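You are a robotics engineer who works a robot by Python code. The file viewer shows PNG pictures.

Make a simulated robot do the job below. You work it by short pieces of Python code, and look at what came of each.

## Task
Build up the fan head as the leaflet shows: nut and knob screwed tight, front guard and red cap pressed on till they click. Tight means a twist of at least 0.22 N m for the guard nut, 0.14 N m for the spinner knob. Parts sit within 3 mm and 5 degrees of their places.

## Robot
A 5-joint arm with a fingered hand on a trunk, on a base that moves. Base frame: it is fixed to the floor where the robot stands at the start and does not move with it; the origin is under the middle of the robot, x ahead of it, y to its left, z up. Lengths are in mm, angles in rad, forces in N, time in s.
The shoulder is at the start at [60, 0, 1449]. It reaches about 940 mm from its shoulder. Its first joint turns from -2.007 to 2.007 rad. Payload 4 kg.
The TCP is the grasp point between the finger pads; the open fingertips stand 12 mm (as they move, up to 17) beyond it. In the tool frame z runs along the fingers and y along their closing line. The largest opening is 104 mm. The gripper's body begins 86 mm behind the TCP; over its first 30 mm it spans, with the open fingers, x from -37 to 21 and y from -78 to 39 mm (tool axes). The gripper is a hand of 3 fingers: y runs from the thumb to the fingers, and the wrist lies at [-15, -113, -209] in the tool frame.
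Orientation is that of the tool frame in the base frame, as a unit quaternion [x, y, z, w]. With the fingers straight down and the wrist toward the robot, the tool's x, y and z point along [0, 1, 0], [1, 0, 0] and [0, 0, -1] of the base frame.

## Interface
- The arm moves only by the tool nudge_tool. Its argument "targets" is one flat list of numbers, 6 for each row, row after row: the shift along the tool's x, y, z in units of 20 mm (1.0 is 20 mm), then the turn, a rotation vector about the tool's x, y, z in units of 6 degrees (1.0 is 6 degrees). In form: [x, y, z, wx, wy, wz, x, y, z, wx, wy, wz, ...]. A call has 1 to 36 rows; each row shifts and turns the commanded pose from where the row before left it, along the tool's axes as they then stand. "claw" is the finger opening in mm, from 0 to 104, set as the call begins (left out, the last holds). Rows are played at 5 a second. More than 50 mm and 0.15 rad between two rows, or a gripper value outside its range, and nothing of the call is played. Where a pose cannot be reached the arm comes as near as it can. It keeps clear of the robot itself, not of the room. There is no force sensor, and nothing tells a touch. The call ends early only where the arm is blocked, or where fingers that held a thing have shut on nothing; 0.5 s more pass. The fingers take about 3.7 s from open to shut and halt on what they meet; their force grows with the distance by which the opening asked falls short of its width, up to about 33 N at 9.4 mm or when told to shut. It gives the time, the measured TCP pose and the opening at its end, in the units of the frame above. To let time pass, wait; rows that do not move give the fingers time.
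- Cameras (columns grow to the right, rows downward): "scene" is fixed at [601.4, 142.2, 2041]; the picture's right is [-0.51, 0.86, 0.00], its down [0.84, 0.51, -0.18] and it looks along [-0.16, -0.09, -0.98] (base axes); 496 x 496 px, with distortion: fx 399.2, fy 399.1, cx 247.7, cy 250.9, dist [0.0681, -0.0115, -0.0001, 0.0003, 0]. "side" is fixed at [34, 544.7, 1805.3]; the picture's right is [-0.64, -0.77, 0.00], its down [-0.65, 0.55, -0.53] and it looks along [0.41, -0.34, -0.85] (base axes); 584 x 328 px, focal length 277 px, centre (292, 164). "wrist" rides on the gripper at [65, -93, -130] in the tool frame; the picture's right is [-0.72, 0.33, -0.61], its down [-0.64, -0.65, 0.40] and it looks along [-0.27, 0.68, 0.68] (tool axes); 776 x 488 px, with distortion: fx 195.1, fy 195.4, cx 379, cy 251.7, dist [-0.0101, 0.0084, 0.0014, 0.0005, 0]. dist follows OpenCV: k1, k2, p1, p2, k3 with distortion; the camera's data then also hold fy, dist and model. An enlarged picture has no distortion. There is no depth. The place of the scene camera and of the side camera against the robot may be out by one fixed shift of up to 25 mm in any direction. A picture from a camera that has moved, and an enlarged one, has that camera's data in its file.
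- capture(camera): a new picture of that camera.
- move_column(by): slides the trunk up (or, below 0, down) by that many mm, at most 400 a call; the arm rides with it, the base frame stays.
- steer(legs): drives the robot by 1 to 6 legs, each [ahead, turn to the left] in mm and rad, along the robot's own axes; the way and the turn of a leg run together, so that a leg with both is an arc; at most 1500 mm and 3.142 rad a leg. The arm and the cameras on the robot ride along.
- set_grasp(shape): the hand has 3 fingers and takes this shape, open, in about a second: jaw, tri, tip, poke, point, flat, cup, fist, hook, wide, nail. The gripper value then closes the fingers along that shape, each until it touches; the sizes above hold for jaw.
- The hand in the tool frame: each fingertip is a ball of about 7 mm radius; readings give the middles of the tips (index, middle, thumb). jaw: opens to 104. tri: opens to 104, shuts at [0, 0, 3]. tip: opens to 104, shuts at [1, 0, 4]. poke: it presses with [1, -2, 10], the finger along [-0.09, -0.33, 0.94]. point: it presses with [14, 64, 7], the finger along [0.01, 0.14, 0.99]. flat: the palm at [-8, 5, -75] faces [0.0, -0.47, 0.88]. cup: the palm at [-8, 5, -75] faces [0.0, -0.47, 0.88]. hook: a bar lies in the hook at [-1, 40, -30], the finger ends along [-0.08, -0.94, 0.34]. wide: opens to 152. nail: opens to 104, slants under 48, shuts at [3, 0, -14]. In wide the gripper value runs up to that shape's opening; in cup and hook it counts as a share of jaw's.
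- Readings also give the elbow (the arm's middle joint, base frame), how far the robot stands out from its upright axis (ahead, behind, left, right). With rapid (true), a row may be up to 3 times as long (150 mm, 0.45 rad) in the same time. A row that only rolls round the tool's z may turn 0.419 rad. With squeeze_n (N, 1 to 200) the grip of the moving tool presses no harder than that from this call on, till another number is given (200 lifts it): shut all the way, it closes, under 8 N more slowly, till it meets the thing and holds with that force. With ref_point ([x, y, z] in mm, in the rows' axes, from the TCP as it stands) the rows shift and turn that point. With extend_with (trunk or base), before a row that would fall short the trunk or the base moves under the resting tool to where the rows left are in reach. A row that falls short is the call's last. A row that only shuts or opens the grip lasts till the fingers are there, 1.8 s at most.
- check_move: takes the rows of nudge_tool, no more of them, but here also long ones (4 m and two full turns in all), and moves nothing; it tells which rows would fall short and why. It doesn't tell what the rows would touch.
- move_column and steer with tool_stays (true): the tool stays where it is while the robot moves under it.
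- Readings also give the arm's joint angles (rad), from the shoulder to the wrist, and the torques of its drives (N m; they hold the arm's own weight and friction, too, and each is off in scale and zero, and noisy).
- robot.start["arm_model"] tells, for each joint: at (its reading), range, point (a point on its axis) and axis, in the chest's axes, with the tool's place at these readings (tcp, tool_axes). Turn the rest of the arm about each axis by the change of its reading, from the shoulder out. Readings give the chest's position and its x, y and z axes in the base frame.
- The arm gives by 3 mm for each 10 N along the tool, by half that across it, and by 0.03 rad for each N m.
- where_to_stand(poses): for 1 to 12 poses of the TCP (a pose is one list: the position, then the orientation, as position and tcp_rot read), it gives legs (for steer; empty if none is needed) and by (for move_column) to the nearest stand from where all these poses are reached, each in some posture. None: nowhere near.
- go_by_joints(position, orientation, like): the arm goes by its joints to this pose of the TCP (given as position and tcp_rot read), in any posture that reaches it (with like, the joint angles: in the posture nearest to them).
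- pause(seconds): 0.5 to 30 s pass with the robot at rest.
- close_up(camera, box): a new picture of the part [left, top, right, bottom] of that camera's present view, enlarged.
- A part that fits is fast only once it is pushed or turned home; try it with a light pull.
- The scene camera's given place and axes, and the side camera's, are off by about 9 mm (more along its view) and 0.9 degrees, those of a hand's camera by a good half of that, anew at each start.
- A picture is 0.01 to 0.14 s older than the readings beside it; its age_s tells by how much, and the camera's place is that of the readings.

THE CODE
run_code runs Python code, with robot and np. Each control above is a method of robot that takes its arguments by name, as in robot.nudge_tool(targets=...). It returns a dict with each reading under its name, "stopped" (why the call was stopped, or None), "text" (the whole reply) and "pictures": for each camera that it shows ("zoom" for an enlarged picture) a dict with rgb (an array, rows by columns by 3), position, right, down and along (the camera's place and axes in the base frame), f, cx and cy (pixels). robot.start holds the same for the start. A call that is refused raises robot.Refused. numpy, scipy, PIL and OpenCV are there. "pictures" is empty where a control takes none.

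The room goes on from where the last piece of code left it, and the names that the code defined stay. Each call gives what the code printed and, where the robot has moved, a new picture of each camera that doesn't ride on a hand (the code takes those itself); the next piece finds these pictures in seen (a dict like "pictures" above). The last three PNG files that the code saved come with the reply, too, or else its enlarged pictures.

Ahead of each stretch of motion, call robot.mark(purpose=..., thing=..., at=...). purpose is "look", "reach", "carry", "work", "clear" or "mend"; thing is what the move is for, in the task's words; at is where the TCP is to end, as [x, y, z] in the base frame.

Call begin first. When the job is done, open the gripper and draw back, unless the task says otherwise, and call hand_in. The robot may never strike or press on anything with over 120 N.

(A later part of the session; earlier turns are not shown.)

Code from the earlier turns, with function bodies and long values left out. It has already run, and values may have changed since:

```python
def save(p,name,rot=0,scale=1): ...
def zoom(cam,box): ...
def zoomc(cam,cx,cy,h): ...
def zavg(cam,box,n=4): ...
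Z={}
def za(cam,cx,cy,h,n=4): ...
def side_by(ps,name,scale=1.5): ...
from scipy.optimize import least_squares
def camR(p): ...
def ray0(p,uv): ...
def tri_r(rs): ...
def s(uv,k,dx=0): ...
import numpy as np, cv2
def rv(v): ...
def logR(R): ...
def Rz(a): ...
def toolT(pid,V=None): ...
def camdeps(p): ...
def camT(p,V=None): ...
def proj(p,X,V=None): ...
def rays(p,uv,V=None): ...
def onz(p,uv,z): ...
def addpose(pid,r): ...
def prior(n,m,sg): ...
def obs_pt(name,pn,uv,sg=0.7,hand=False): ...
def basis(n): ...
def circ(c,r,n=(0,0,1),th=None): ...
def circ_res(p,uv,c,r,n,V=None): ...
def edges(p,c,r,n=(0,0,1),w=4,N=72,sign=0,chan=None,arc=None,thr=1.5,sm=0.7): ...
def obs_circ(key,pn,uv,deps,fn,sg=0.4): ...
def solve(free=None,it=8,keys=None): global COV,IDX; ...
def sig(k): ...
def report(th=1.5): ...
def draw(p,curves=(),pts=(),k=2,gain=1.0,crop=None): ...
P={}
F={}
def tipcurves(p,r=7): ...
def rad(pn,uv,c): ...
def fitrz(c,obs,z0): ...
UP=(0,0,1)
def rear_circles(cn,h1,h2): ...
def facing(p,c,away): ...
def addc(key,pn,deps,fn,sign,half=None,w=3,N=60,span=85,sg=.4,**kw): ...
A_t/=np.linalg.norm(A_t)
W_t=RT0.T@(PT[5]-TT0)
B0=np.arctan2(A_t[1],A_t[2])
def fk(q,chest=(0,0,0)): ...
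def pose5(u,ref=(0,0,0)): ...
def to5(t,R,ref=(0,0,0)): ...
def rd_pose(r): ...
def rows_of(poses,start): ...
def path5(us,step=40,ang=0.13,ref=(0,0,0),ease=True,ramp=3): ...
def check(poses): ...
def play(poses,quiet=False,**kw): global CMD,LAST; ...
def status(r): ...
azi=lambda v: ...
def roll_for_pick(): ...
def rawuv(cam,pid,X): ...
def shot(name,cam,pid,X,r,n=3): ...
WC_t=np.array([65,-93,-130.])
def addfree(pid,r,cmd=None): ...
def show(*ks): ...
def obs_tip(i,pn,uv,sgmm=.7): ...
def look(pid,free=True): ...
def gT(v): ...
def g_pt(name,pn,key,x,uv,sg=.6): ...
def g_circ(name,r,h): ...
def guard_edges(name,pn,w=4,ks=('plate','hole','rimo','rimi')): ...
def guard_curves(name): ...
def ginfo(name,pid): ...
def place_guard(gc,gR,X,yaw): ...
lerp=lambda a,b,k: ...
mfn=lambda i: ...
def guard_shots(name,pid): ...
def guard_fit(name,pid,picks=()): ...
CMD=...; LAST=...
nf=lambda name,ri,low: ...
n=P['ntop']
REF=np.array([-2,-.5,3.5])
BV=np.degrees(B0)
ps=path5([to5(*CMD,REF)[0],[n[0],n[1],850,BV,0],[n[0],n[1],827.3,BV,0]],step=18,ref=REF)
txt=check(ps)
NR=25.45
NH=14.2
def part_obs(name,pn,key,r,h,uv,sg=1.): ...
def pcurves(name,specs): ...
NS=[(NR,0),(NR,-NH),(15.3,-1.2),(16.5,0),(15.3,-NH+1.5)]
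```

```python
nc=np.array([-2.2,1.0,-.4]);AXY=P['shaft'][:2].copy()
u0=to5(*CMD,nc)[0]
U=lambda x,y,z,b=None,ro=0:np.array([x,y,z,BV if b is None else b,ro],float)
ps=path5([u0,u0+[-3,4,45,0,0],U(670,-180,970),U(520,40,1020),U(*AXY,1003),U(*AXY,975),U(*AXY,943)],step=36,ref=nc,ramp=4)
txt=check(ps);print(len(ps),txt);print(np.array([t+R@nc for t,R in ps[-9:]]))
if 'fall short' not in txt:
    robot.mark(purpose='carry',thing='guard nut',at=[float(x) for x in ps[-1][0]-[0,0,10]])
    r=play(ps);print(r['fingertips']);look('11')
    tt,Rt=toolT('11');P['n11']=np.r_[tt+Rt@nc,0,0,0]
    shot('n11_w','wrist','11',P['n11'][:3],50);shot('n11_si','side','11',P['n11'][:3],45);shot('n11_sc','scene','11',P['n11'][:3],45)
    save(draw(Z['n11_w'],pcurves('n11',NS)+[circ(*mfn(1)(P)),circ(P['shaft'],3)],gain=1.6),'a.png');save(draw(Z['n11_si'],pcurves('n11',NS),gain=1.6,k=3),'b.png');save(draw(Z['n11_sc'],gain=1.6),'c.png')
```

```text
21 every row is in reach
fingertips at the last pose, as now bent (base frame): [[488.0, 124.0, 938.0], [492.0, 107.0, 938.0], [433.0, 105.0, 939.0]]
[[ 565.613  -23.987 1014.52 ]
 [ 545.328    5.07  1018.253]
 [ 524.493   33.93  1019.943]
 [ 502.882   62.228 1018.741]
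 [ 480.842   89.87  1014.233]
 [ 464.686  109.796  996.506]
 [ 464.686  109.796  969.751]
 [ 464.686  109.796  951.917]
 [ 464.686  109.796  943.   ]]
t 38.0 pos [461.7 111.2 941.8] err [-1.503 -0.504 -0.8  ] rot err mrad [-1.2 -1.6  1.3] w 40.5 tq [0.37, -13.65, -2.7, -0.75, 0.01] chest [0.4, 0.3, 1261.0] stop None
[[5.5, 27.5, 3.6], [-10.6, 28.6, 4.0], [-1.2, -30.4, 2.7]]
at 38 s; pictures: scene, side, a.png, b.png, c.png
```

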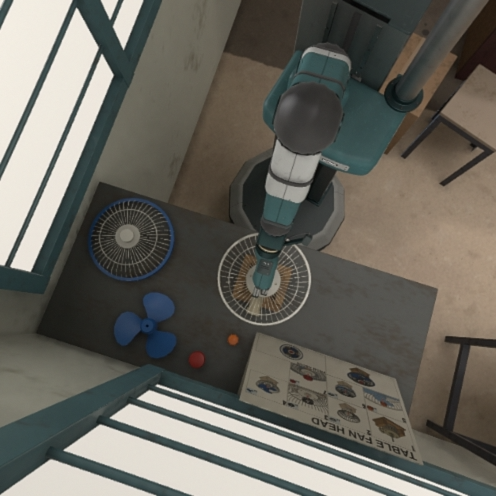

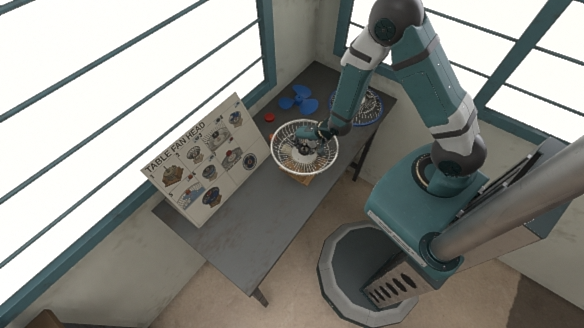

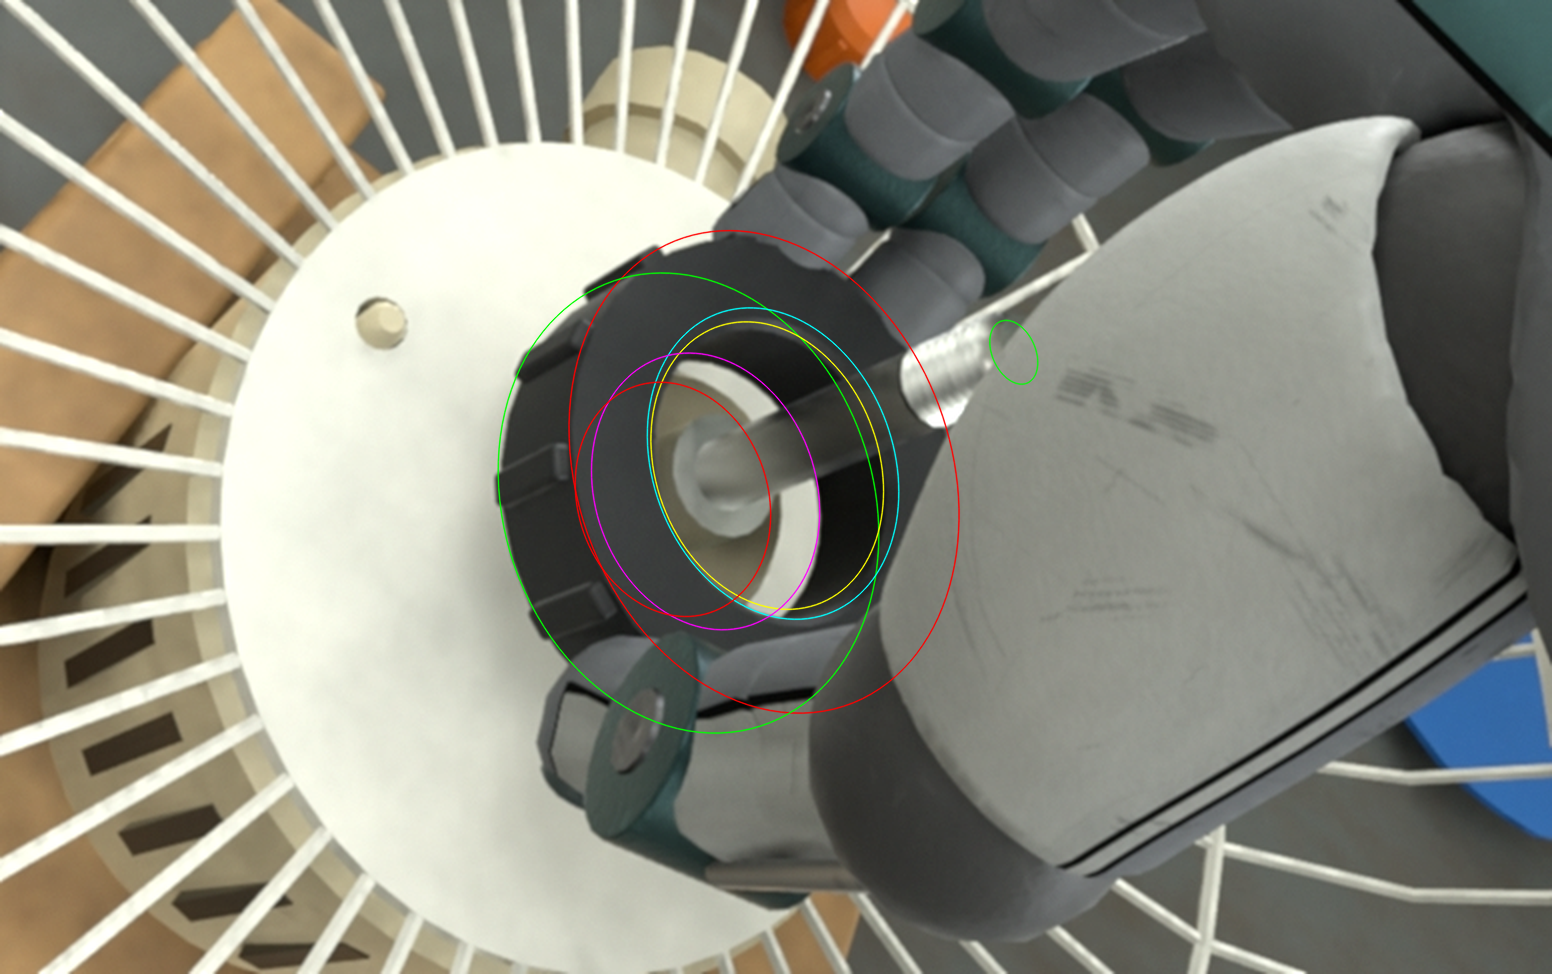

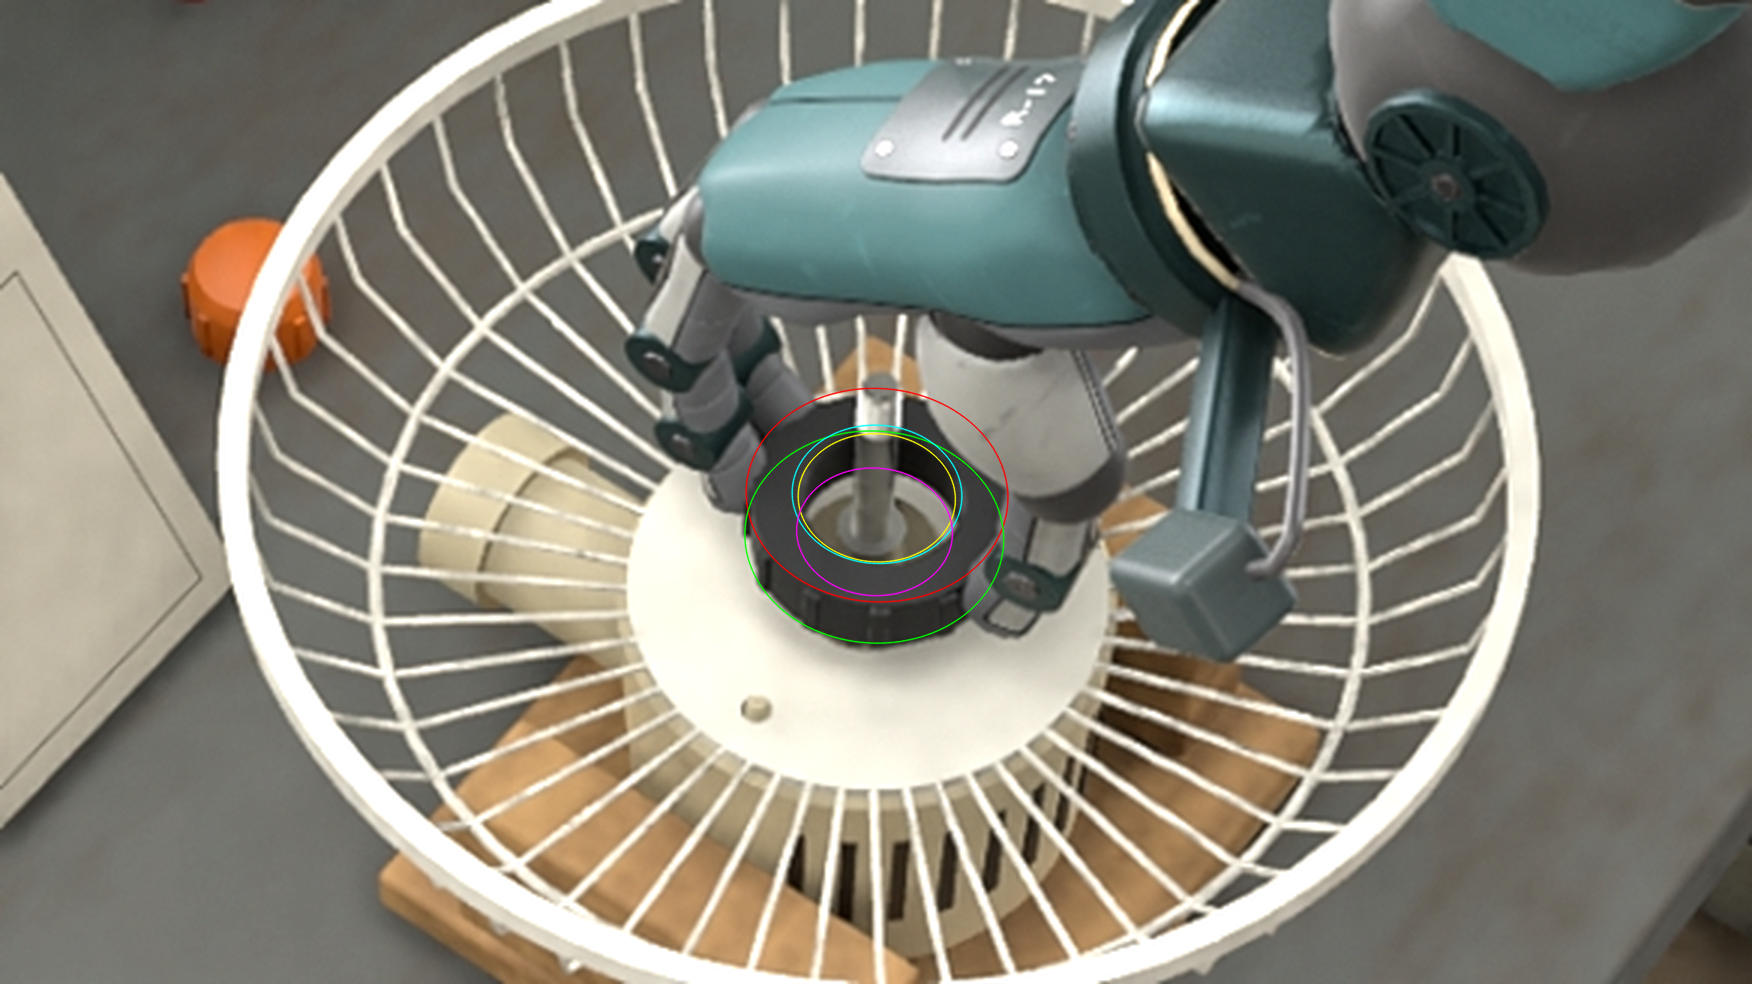

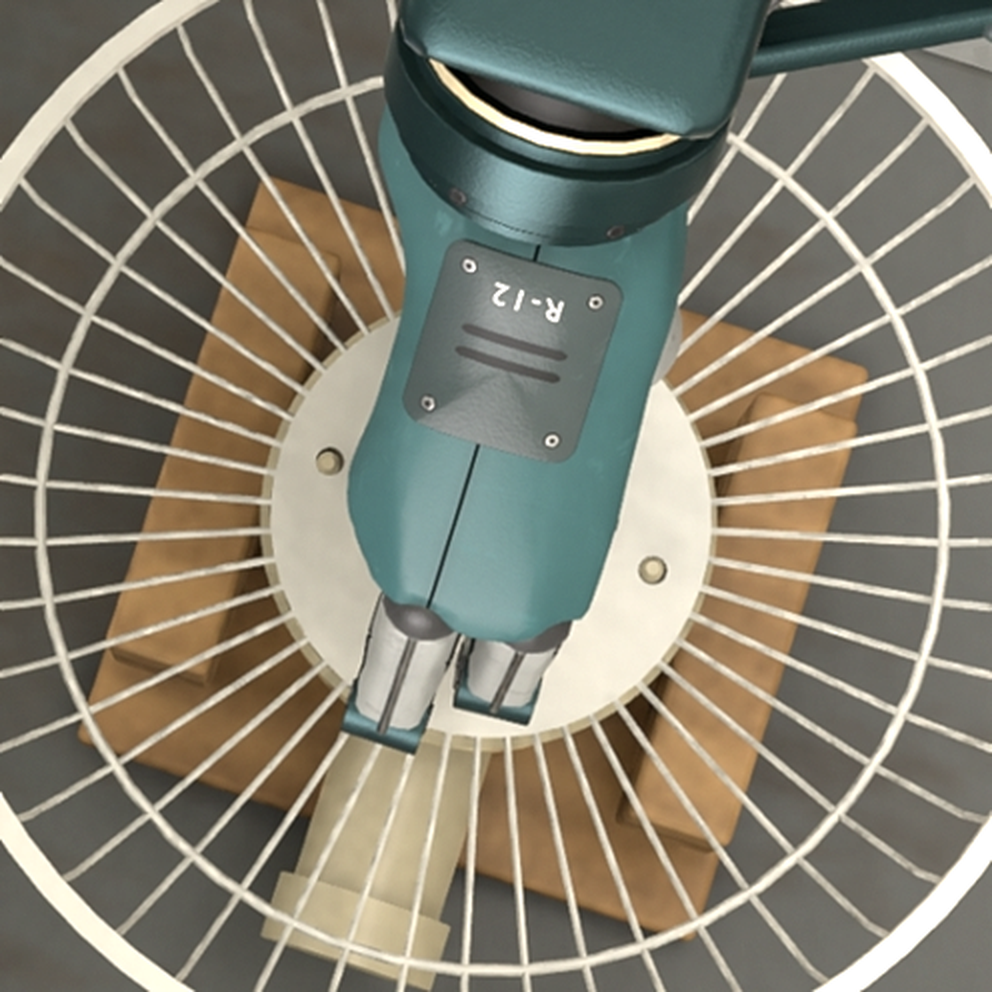

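```python
prior('pose:11',P['pose:11']*.3,[.6,.6,.6,2,2,2])
obs_pt('hs1','n11_sc',s((551.5,440.5),2),.6,True);obs_pt('hs2','n11_sc',s((595.5,301.5),2),.6,True)
obs_pt('hs1','n11_si',s((884,148.5),3),.6,True);obs_pt('hs2','n11_si',s((1008.5,149),3),.6,True)
obs_pt('pegL','n11_w',s((392,321),2),1)
addc('g7plate','n11_w',['g7','rd'],g_circ('g7',lambda V:V['rd'][0],0),-1,arc=(-75,20),w=3)
prior('n11',P['n11'],[5,5,5,200,200,1])
part_obs('n11','n11_w','t',NR,0,s([(573,420),(580,360),(603,303),(675,246),(700,240),(850,279),(880,313),(903,348),(577,490),(597,560),(635,627)],2))
part_obs('n11','n11_w','b',NR,-NH,s([(502,440),(511,398),(507,535),(521,583),(560,655),(565,317)],2))
part_obs('n11','n11_si','b',NR,-NH,s([(770,604),(845,643),(905,645),(930,637)],3))
part_obs('n11','n11_si','t',NR,0,s([(825,402),(845,396),(910,398),(790,575),(845,601),(910,601)],3))
print(solve());
for pn in ['n11_w','n11_si']: addc('n11i',pn,['n11'],g_circ('n11',15.3,-NH+1.5),-1,half='far',span=70,sg=.7)
print(solve());report();show('n11','shaft','mz','g7','pose:11','wrist');nc,nR=ginfo('n11','11')
tt,Rt=toolT('11');print('true-cmd',tt-CMD[0],1000*logR(Rt@CMD[1].T))
save(draw(Z['n11_w'],pcurves('n11',NS)+[circ(*mfn(2)(P)),circ(P['shaft'],3)]+guard_curves('g7')[:1],gain=1.6),'a.png');save(draw(Z['n11_si'],pcurves('n11',NS),gain=2.5,k=6)[600:1400,1300:2200],'b.png')
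```

```text
248.52577776907412
255.6079305012691
  prior:pose:2 [ 1.5  0.9 -1.  -0.4 -0.9 -0.4]
  circ:mtop:w0a 1.09
  circ:n10b:n10_w [ 0.8 -1.3  2.   1.4 -1.1 -0.1]
n11 [463.05 109.21 941.93  -9.45  14.13   0.  ] [0.43 0.28 0.98 6.49 5.39 1.  ]
shaft [464.73 109.75 977.86] [0.33 0.19 0.88]
mz [907.5   47.41 922.77  13.32 930.77   6.69] [1.13 0.27 1.03 0.12 1.02 0.11]
g7 [ 464.39  109.93  910.99   -0.98    0.2  1799.76] [ 0.31  0.18  0.88  2.25  2.87 10.  ]
pose:11 [-0.    0.44  0.13 -0.35  0.13  0.38] [0.33 0.32 0.34 1.57 1.63 1.96]
wrist [ 0.58  3.17 -4.09  1.43  0.05  2.19] [0.3  0.37 0.79 1.04 1.23 1.26]
centre [463.048 109.208 941.928] normal [0.014 0.009 1.   ] tilt 0.9738023429659824 yaw -0.003824227277717487 | in hand: c [-2.682  0.746  0.004] tilt along h 35.25514775349224 along x 0.22944849099239187
true-cmd [-1.507 -0.063 -0.673] [-1.59  -1.439  1.678]
at 38 s; pictures: a.png, b.png
```

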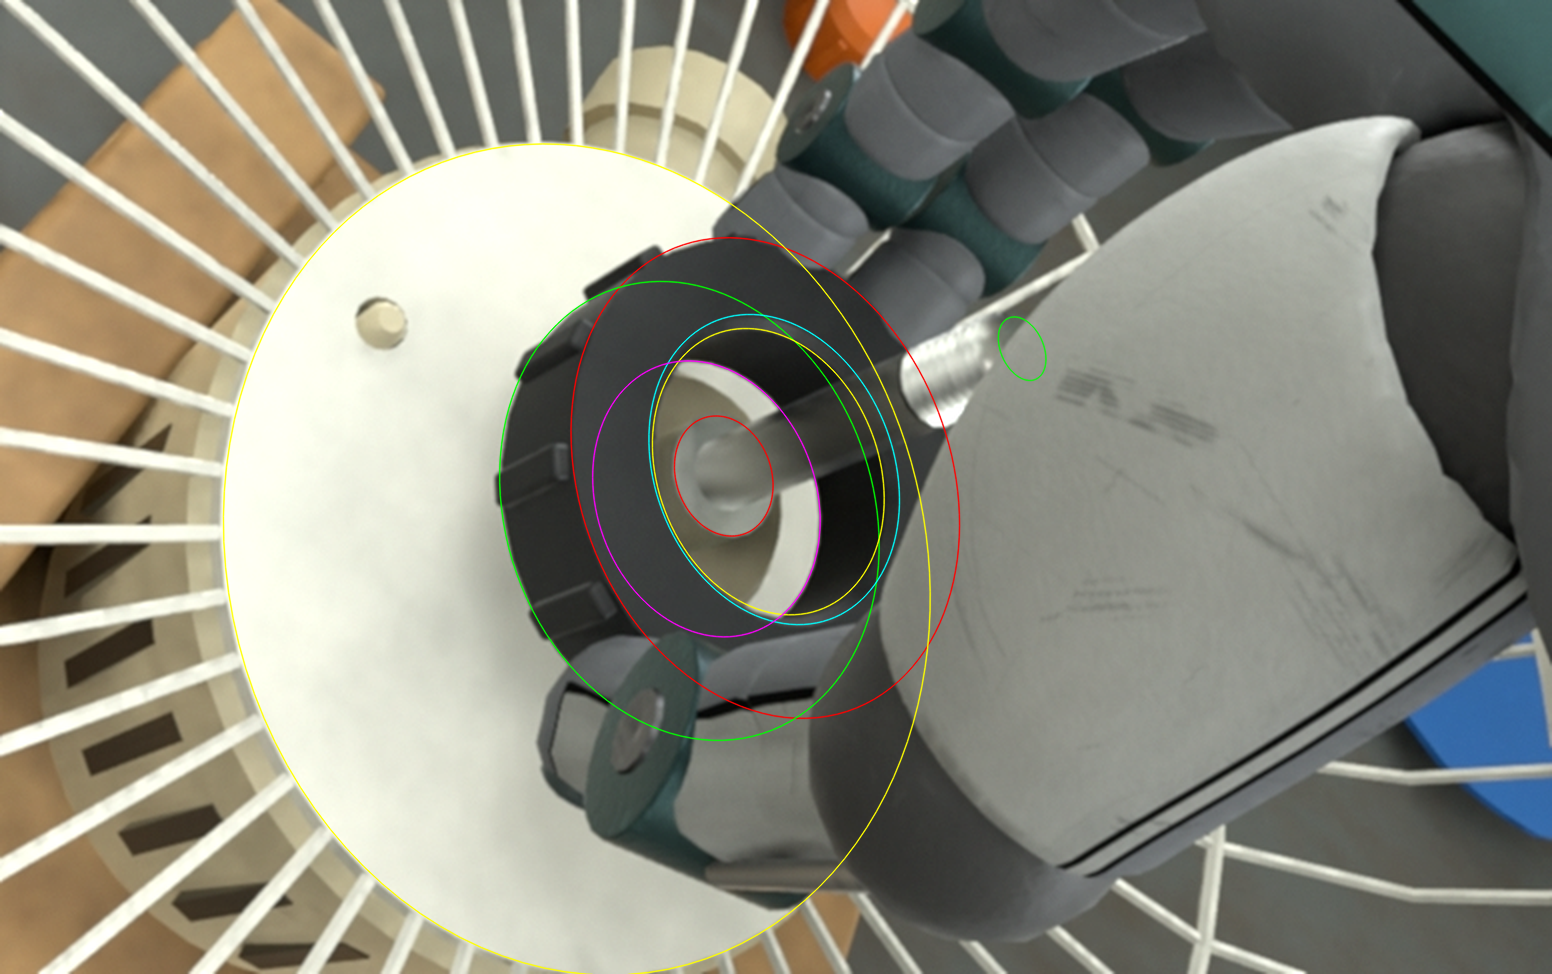

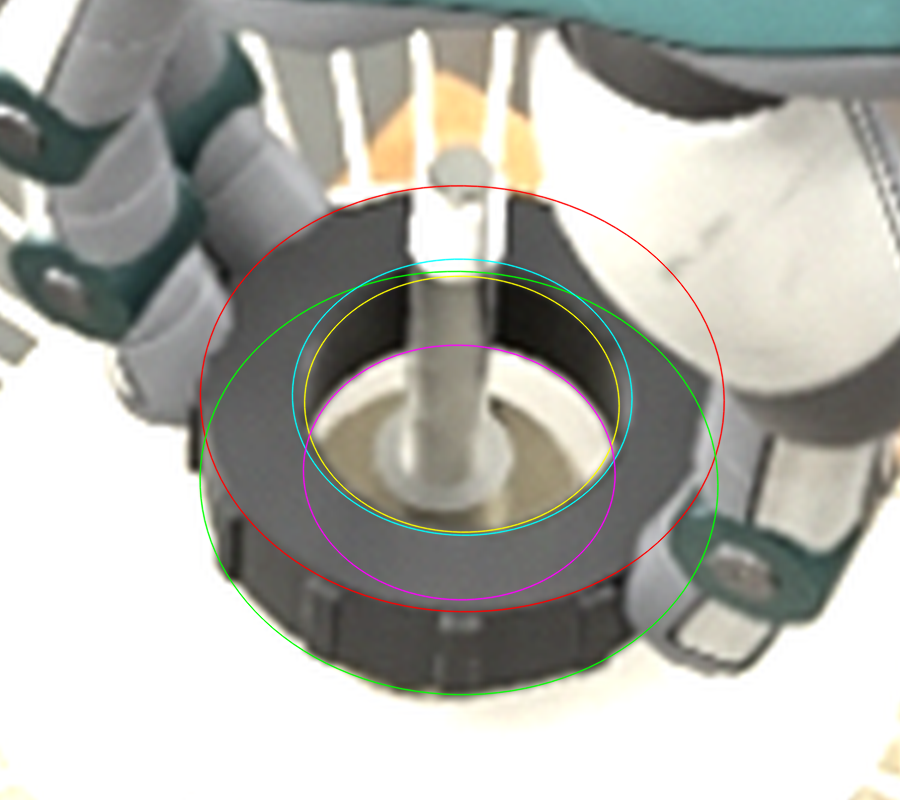

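```python
CMD=(CMD[0]+[-1.3,-.2,-.5],CMD[1]);AXY=P['shaft'][:2].copy()
r=play([pose5(U(*AXY,z),nc) for z in (940.5,938,936,934,932)]);print(r['fingertips'])
if r['position'][2]-CMD[0][2]<1.0:
    r=play([pose5(U(*AXY,z),nc) for z in (930.5,929)]);print(r['fingertips'])
look('12',False)
def nut_look(pid,z=None,show_=True):
    name='n'+pid;tt,Rt=toolT(pid);P[name]=np.r_[AXY,(tt+Rt@nc)[2] if z is None else z,0,0,0]
    shot(name+'_w','wrist',pid,[*AXY,928],50);shot(name+'_si','side',pid,[*AXY,928],45)
    if show_:
        save(draw(Z[name+'_w'],pcurves(name,NS[:2])+[circ(*mfn(2)(P))]+guard_curves('g7')[:1],gain=1.6),'a.png');save(draw(Z[name+'_si'],pcurves(name,NS[:2]),gain=2.5,k=6)[600:1400,1300:2200],'b.png')
nut_look('12')
```

```text
t 39.4 pos [464.  114.  930.2] err [ 0.62   1.819 -1.804] rot err mrad [ 0.3 -2.8  0.3] w 40.4 tq [0.45, -14.2, -2.14, -0.86, -0.03] chest [0.6, 0.3, 1261.0] stop None
[[5.5, 27.5, 3.6], [-10.6, 28.6, 4.0], [-1.2, -30.4, 2.7]]
t 40.2 pos [463.6 113.  931.2] err [0.22  0.819 2.196] rot err mrad [-0.9 -4.4  3.1] w 40.5 tq [0.11, -11.53, -1.73, -0.25, 0.06] chest [0.1, -0.0, 1261.1] stop None
[[5.5, 27.5, 3.6], [-11.5, 28.3, 3.4], [0.1, -29.8, 3.0]]
at 40 s; pictures: scene, side, a.png, b.png
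```

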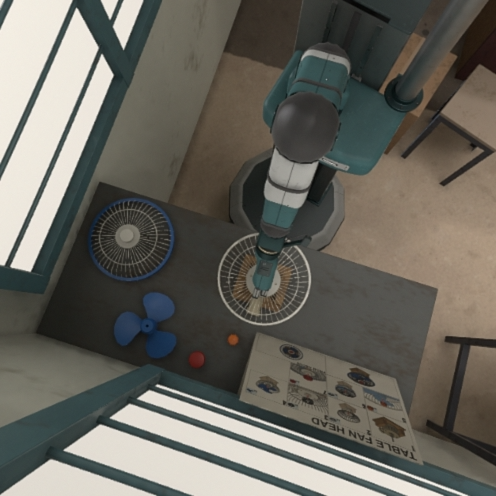

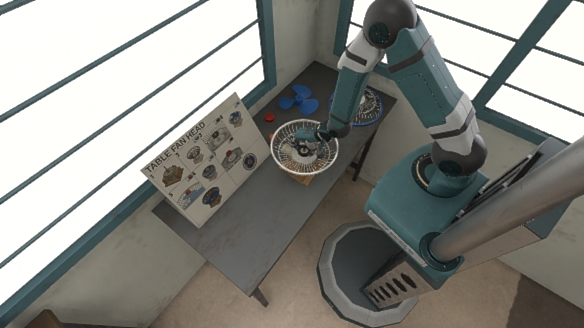

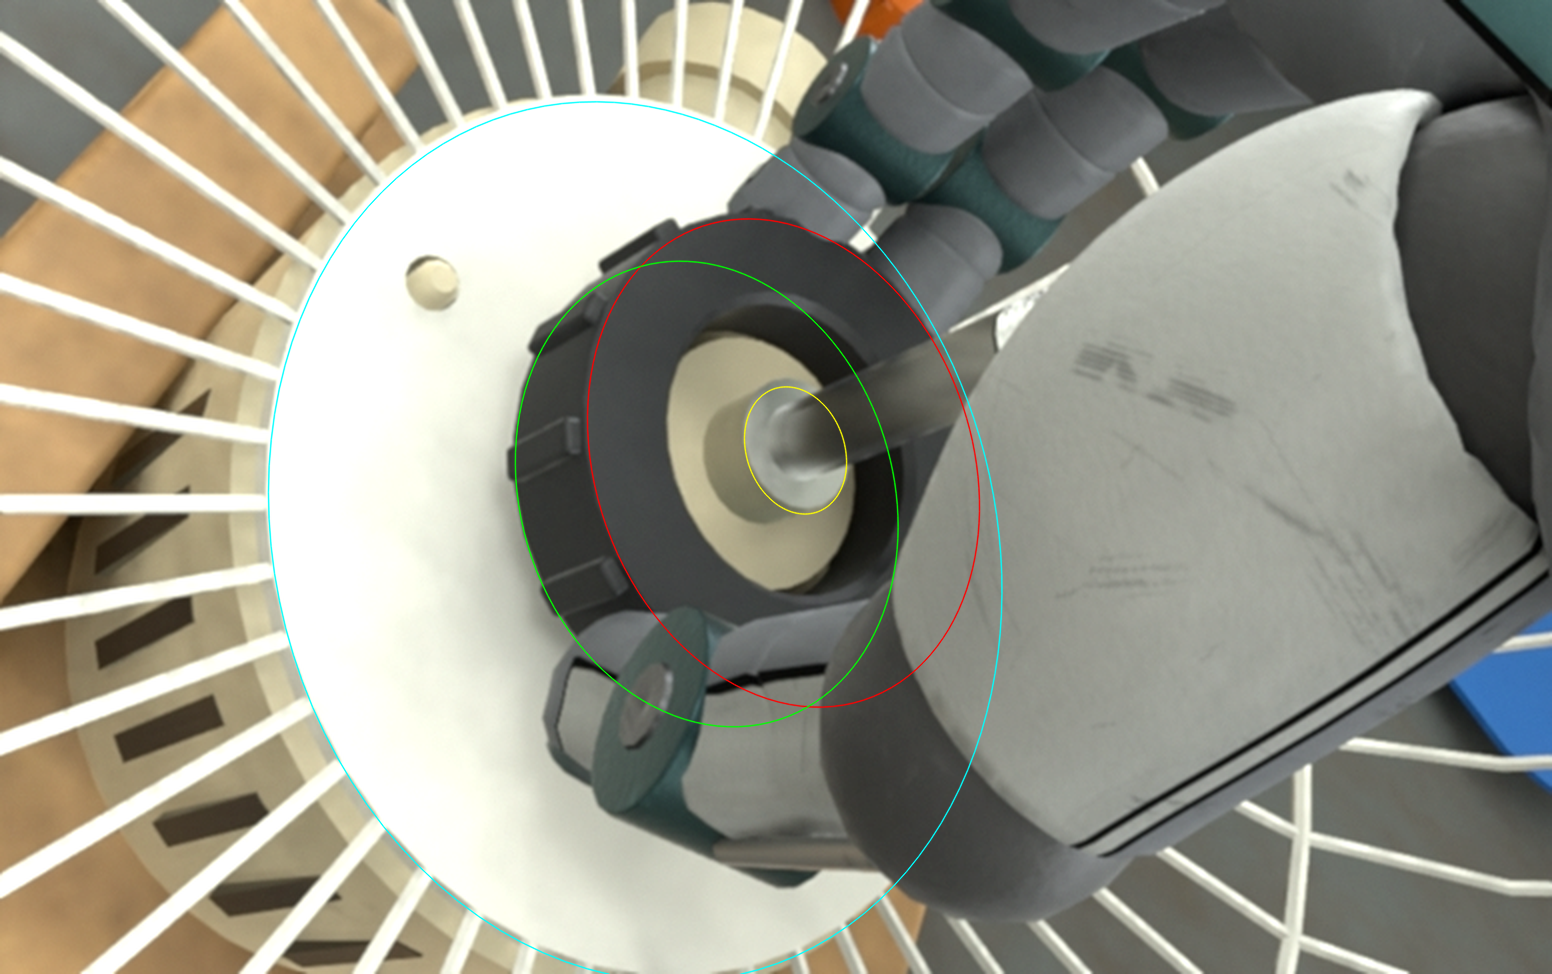

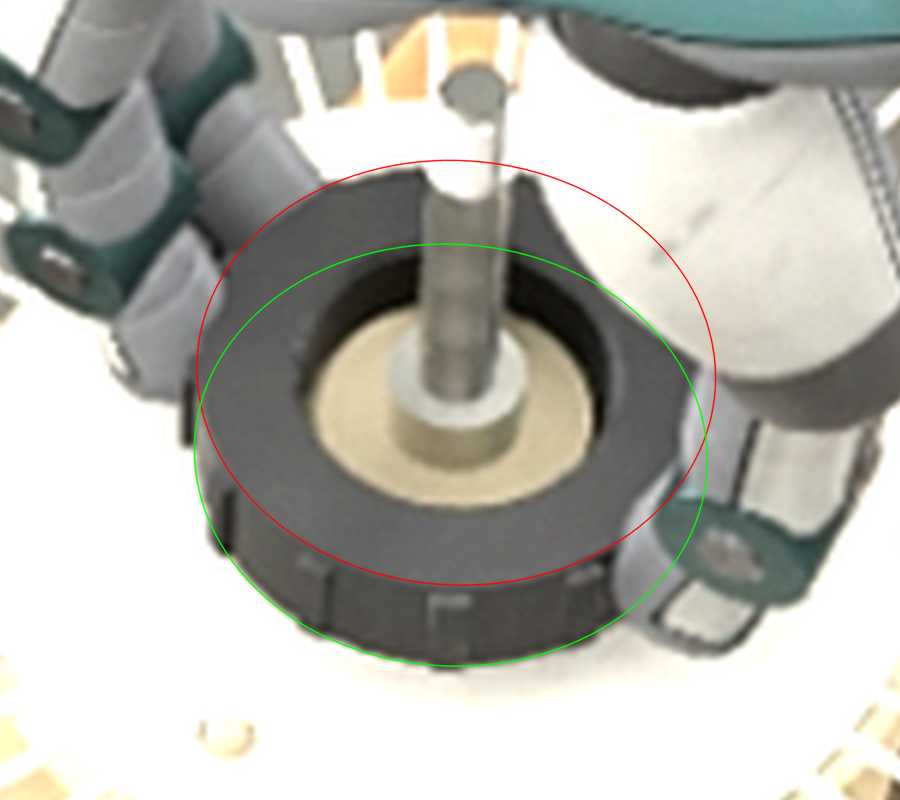

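```python
POSE_SIG=np.array([.7,.7,.7,2.5,2.5,2.5]);prior('pose:12',np.zeros(6),POSE_SIG)
def tw(z,rho,xy=None):
    xy=AXY if xy is None else xy
    return np.array([xy[0],xy[1],z,np.degrees(np.arctan2(np.tan(B0),np.cos(np.radians(rho)))),rho])
PIV=np.array([-2.5,.7,3.7])
for rho in [-70,-60,-45,-30,0,30,45,60]:
    t,R=pose5(tw(927,rho),PIV);print(rho,'yaw',azi(R[:,1]).round(1),'lean',np.degrees(np.arcsin(R[2,0])).round(1),'cam',(t+R@WC_t-[*AXY,0]).round(0),'wrist',(t+R@W_t).round(0))
def unwrap(pn,r,z0,z1,a0=0,a1=360,k=4,kz=8,c=None):
    p=Z[pn];c=AXY if c is None else c;a=np.radians(np.arange(a0,a1,1/k));z=np.arange(z1,z0,-1/kz)
    X=np.stack([c[0]+r*np.cos(a)[None]+0*z[:,None],c[1]+r*np.sin(a)[None]+0*z[:,None],z[:,None]+0*a[None]],-1)
    uv=proj(p,X).astype(np.float32);return cv2.remap(p['rgb'],uv[...,0],uv[...,1],cv2.INTER_CUBIC)
def fixpose(pid,pn):
    p=Z[pn];a=facing(p,np.r_[AXY,0],False)
    for w_ in (6,3):
        uv=addc('g7plate',pn,['g7','rd'],g_circ('g7',lambda V:V['rd'][0],0),-1,arc=(a-140,a-5),w=w_,N=90,thr=8);solve(['pose:'+pid])
    print('pose fix',P['pose:'+pid].round(1),len(uv))
def nut_meas(pid,z0):
    name='n'+pid;out=[]
    for suf in ['_si','_w']:
        pn=name+suf;p=Z[pn];a=facing(p,np.r_[AXY,0],False)
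        if suf=='_w': fixpose(pid,pn)
        uv=edges(p,[*AXY,z0-NH],NR,w=7,N=80,sign=1,arc=(a-60,a+60),thr=25)
        if len(uv)>8:
            z=least_squares(lambda x:circ_res(p,uv,np.r_[AXY,x[0]-NH],NR,UP),[z0],loss='soft_l1',f_scale=.5).x[0];out.append((suf,round(z,2),len(uv)))
    print(out);return out
def nut_strip(pids,name='c.png'):
    rows=[]
    for pid in pids:
        for suf in ['_si','_w']:
            a=np.clip(unwrap('n'+pid+suf,NR+.7,911,935,60,240,k=6,kz=6)*2.8,0,255).astype(np.uint8)
            for d in range(0,180,10): a[:8 if d%30 else 18,d*6]=(255,0,0)
            rows.append(a)
    save(np.vstack(rows),name)
nut_meas('12',931)
u0=to5(*CMD,PIV)[0];print(u0)
ps=[pose5(tw(u0[2]+.5-.5*k,35*k),PIV) for k in (.08,.22,.4,.58,.76,.9,1)]
txt=check(ps);print(txt)
if 'fall short' not in txt:
    robot.mark(purpose='work',thing='guard nut',at=[float(x) for x in ps[-1][0]])
    r=play(ps,squeeze_n=10);print(r['fingertips']);look('13',False);nut_look('13',931);nut_meas('13',931);nut_strip(['12','13'])
```

```text
-70 yaw 68.0 lean -58.8 cam [-174.  -31.  938.] wrist [ 259.   70. 1048.]
-60 yaw 62.4 lean -46.2 cam [-170.  -17.  971.] wrist [ 283.   76. 1083.]
-45 yaw 51.9 lean -31.0 cam [-158.    4. 1007.] wrist [ 316.   81. 1116.]
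-30 yaw 39.7 lean -19.2 cam [-141.   23. 1031.] wrist [ 340.   81. 1132.]
0 yaw 13.4 lean 0.0 cam [-107.   44. 1061.] wrist [ 357.   71. 1140.]
30 yaw -12.4 lean 19.2 cam [ -87.   40. 1075.] wrist [ 336.   54. 1124.]
45 yaw -24.0 lean 31.0 cam [ -90.   28. 1076.] wrist [ 311.   46. 1103.]
60 yaw -33.8 lean 46.2 cam [-106.   11. 1068.] wrist [ 279.   38. 1065.]
pose fix [-0.2 -0.7 -0.4 -0.5  0.6 -0. ] 70
[('_si', np.float64(931.1), 39), ('_w', np.float64(930.94), 28)]
[464.643 109.913 925.304  37.003  -0.   ]
every row is in reach
fingertips at the last pose, as now bent (base frame): [[493.0, 110.0, 928.0], [489.0, 94.0, 922.0], [437.0, 120.0, 927.0]]
t 42.0 pos [465.4 110.  931. ] err [ 1.097 -0.776  1.315] rot err mrad [-2.1  0.1  1.1] w 42.5 tq [1.0, -12.42, -0.71, -0.49, -0.07] chest [0.5, 0.2, 1261.0] stop None
[[5.5, 27.5, 3.6], [-11.5, 28.3, 3.4], [0.6, -30.7, 3.5]]
pose fix [-0.8  0.  -0.6 -0.4  0.6 -0. ] 69
[('_si', np.float64(930.99), 38), ('_w', np.float64(930.73), 25)]
at 42 s; pictures: scene, side, a.png, b.png, c.png
```

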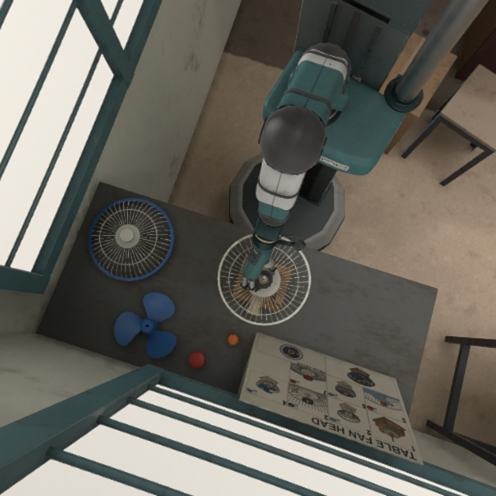

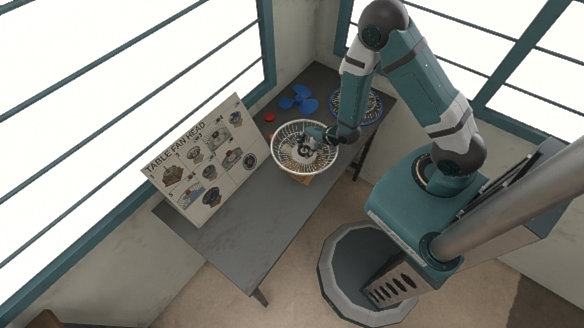

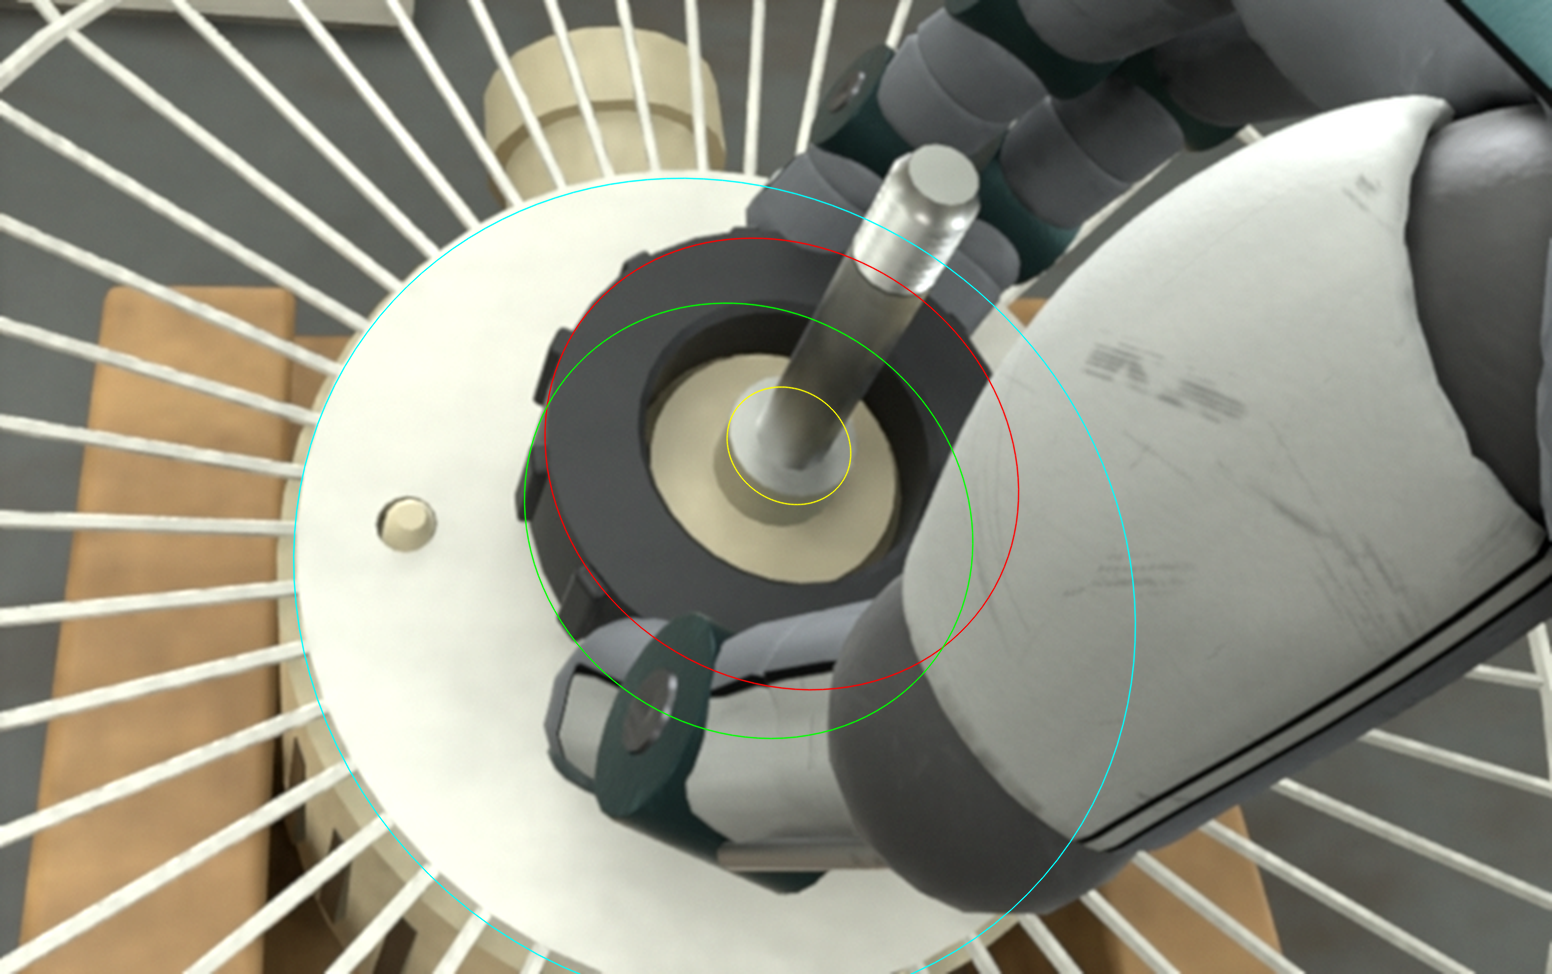

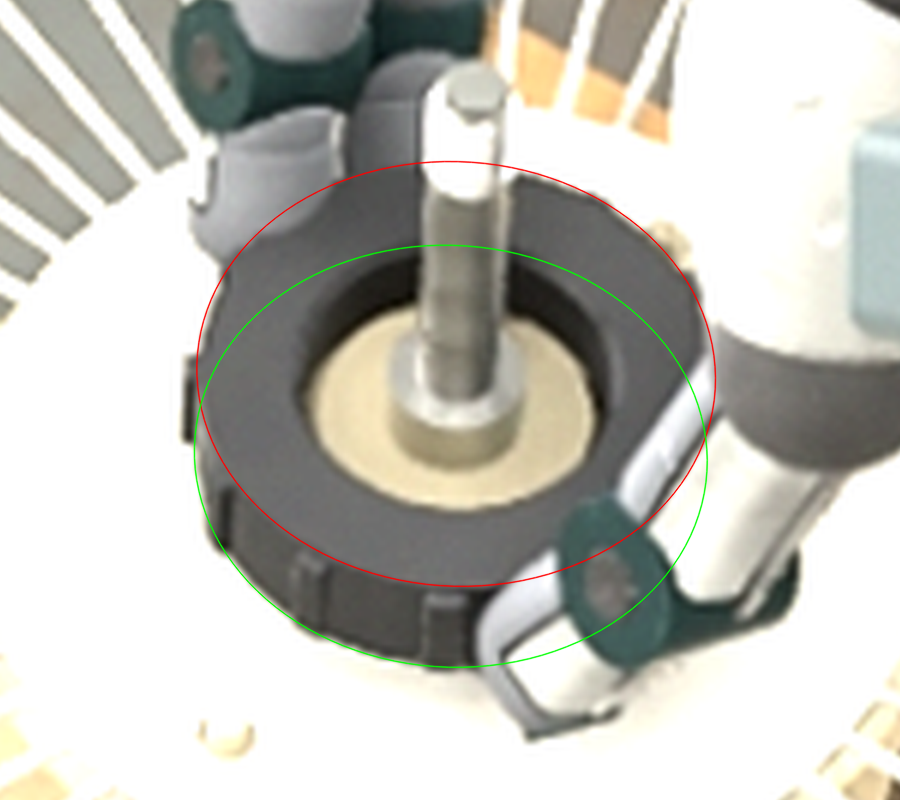

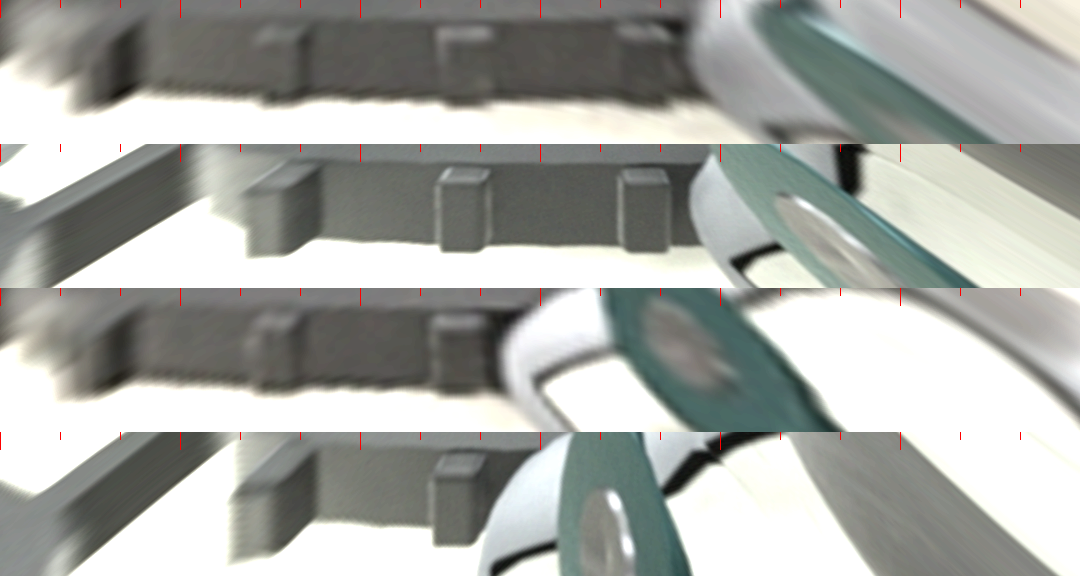

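```python
def lean(rho): return np.arcsin(pose5(tw(927,rho),PIV)[1][2,0])
def zc_nut(rho,zt): return max(zt-6,919.5+8.5*abs(np.sin(lean(rho))))
rim=circ(np.r_[AXY,961],124)
def clear_rim(t,R):
    ax=np.array([t+R@(W_t+A_t*k) for k in np.arange(0,135,5)])
    return np.linalg.norm(ax[:,None]-rim[None],axis=2).min().round(1),np.linalg.norm(t+R@WC_t-rim,axis=1).min().round(1)
for rho in (-55,52): print(rho,clear_rim(*pose5(tw(zc_nut(rho,925),rho),PIV)))
def sweep(r0,r1,zf,ang=.14,piv=None,ramp=2):
    piv=PIV if piv is None else piv
    return path5([to5(*CMD,piv)[0]]+[tw(zf(x),x) for x in np.linspace(r0,r1,13)[1:]],ref=piv,ang=ang,ramp=ramp)
def stroke(r0,r1,zf,wo,wc,sq,piv=None,ang=.14):
    piv=PIV if piv is None else piv
    ps=[CMD]+sweep(to5(*CMD,piv)[0][4],r0,lambda x:zf(x)+.7,.148,piv);txt=check(ps)
    assert 'fall short' not in txt,txt
    r=play(ps,claw=wo);assert not r['stopped']
    r=play([CMD]+sweep(r0,r1,zf,ang,piv),claw=wc,squeeze_n=sq);print(r['fingertips']);return r
stroke(-55,52,lambda x:zc_nut(x,930.6),60,41,12)
look('14',False);nut_look('14',930.3);nut_meas('14',930.3);nut_strip(['13','14'])
```

```text
-55 (np.float64(75.9), np.float64(48.1))
52 (np.float64(57.9), np.float64(113.8))
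t 45.8 pos [462.3 112.  927.9] err [1.628 0.647 0.983] rot err mrad [ -1.1 -10.7   3.1] w 60.9 tq [0.31, -12.83, -0.11, -0.49, 0.02] chest [0.4, 0.2, 1261.0] stop None
t 50.6 pos [463.3 108.2 929.9] err [-0.683 -1.642  0.756] rot err mrad [-7.6 -6.3  4.7] w 43.3 tq [0.24, -12.91, 0.01, -0.67, 0.23] chest [0.0, -0.0, 1261.0] stop None
[[6.0, 28.1, 4.7], [-10.8, 27.3, 2.7], [-1.4, -31.2, 3.2]]
pose fix [ 0.3 -0.4  0.1 -0.2 -0.2 -0. ] 63
[('_si', np.float64(930.49), 44), ('_w', np.float64(927.26), 14)]
at 51 s; pictures: scene, side, a.png, b.png, c.png
```

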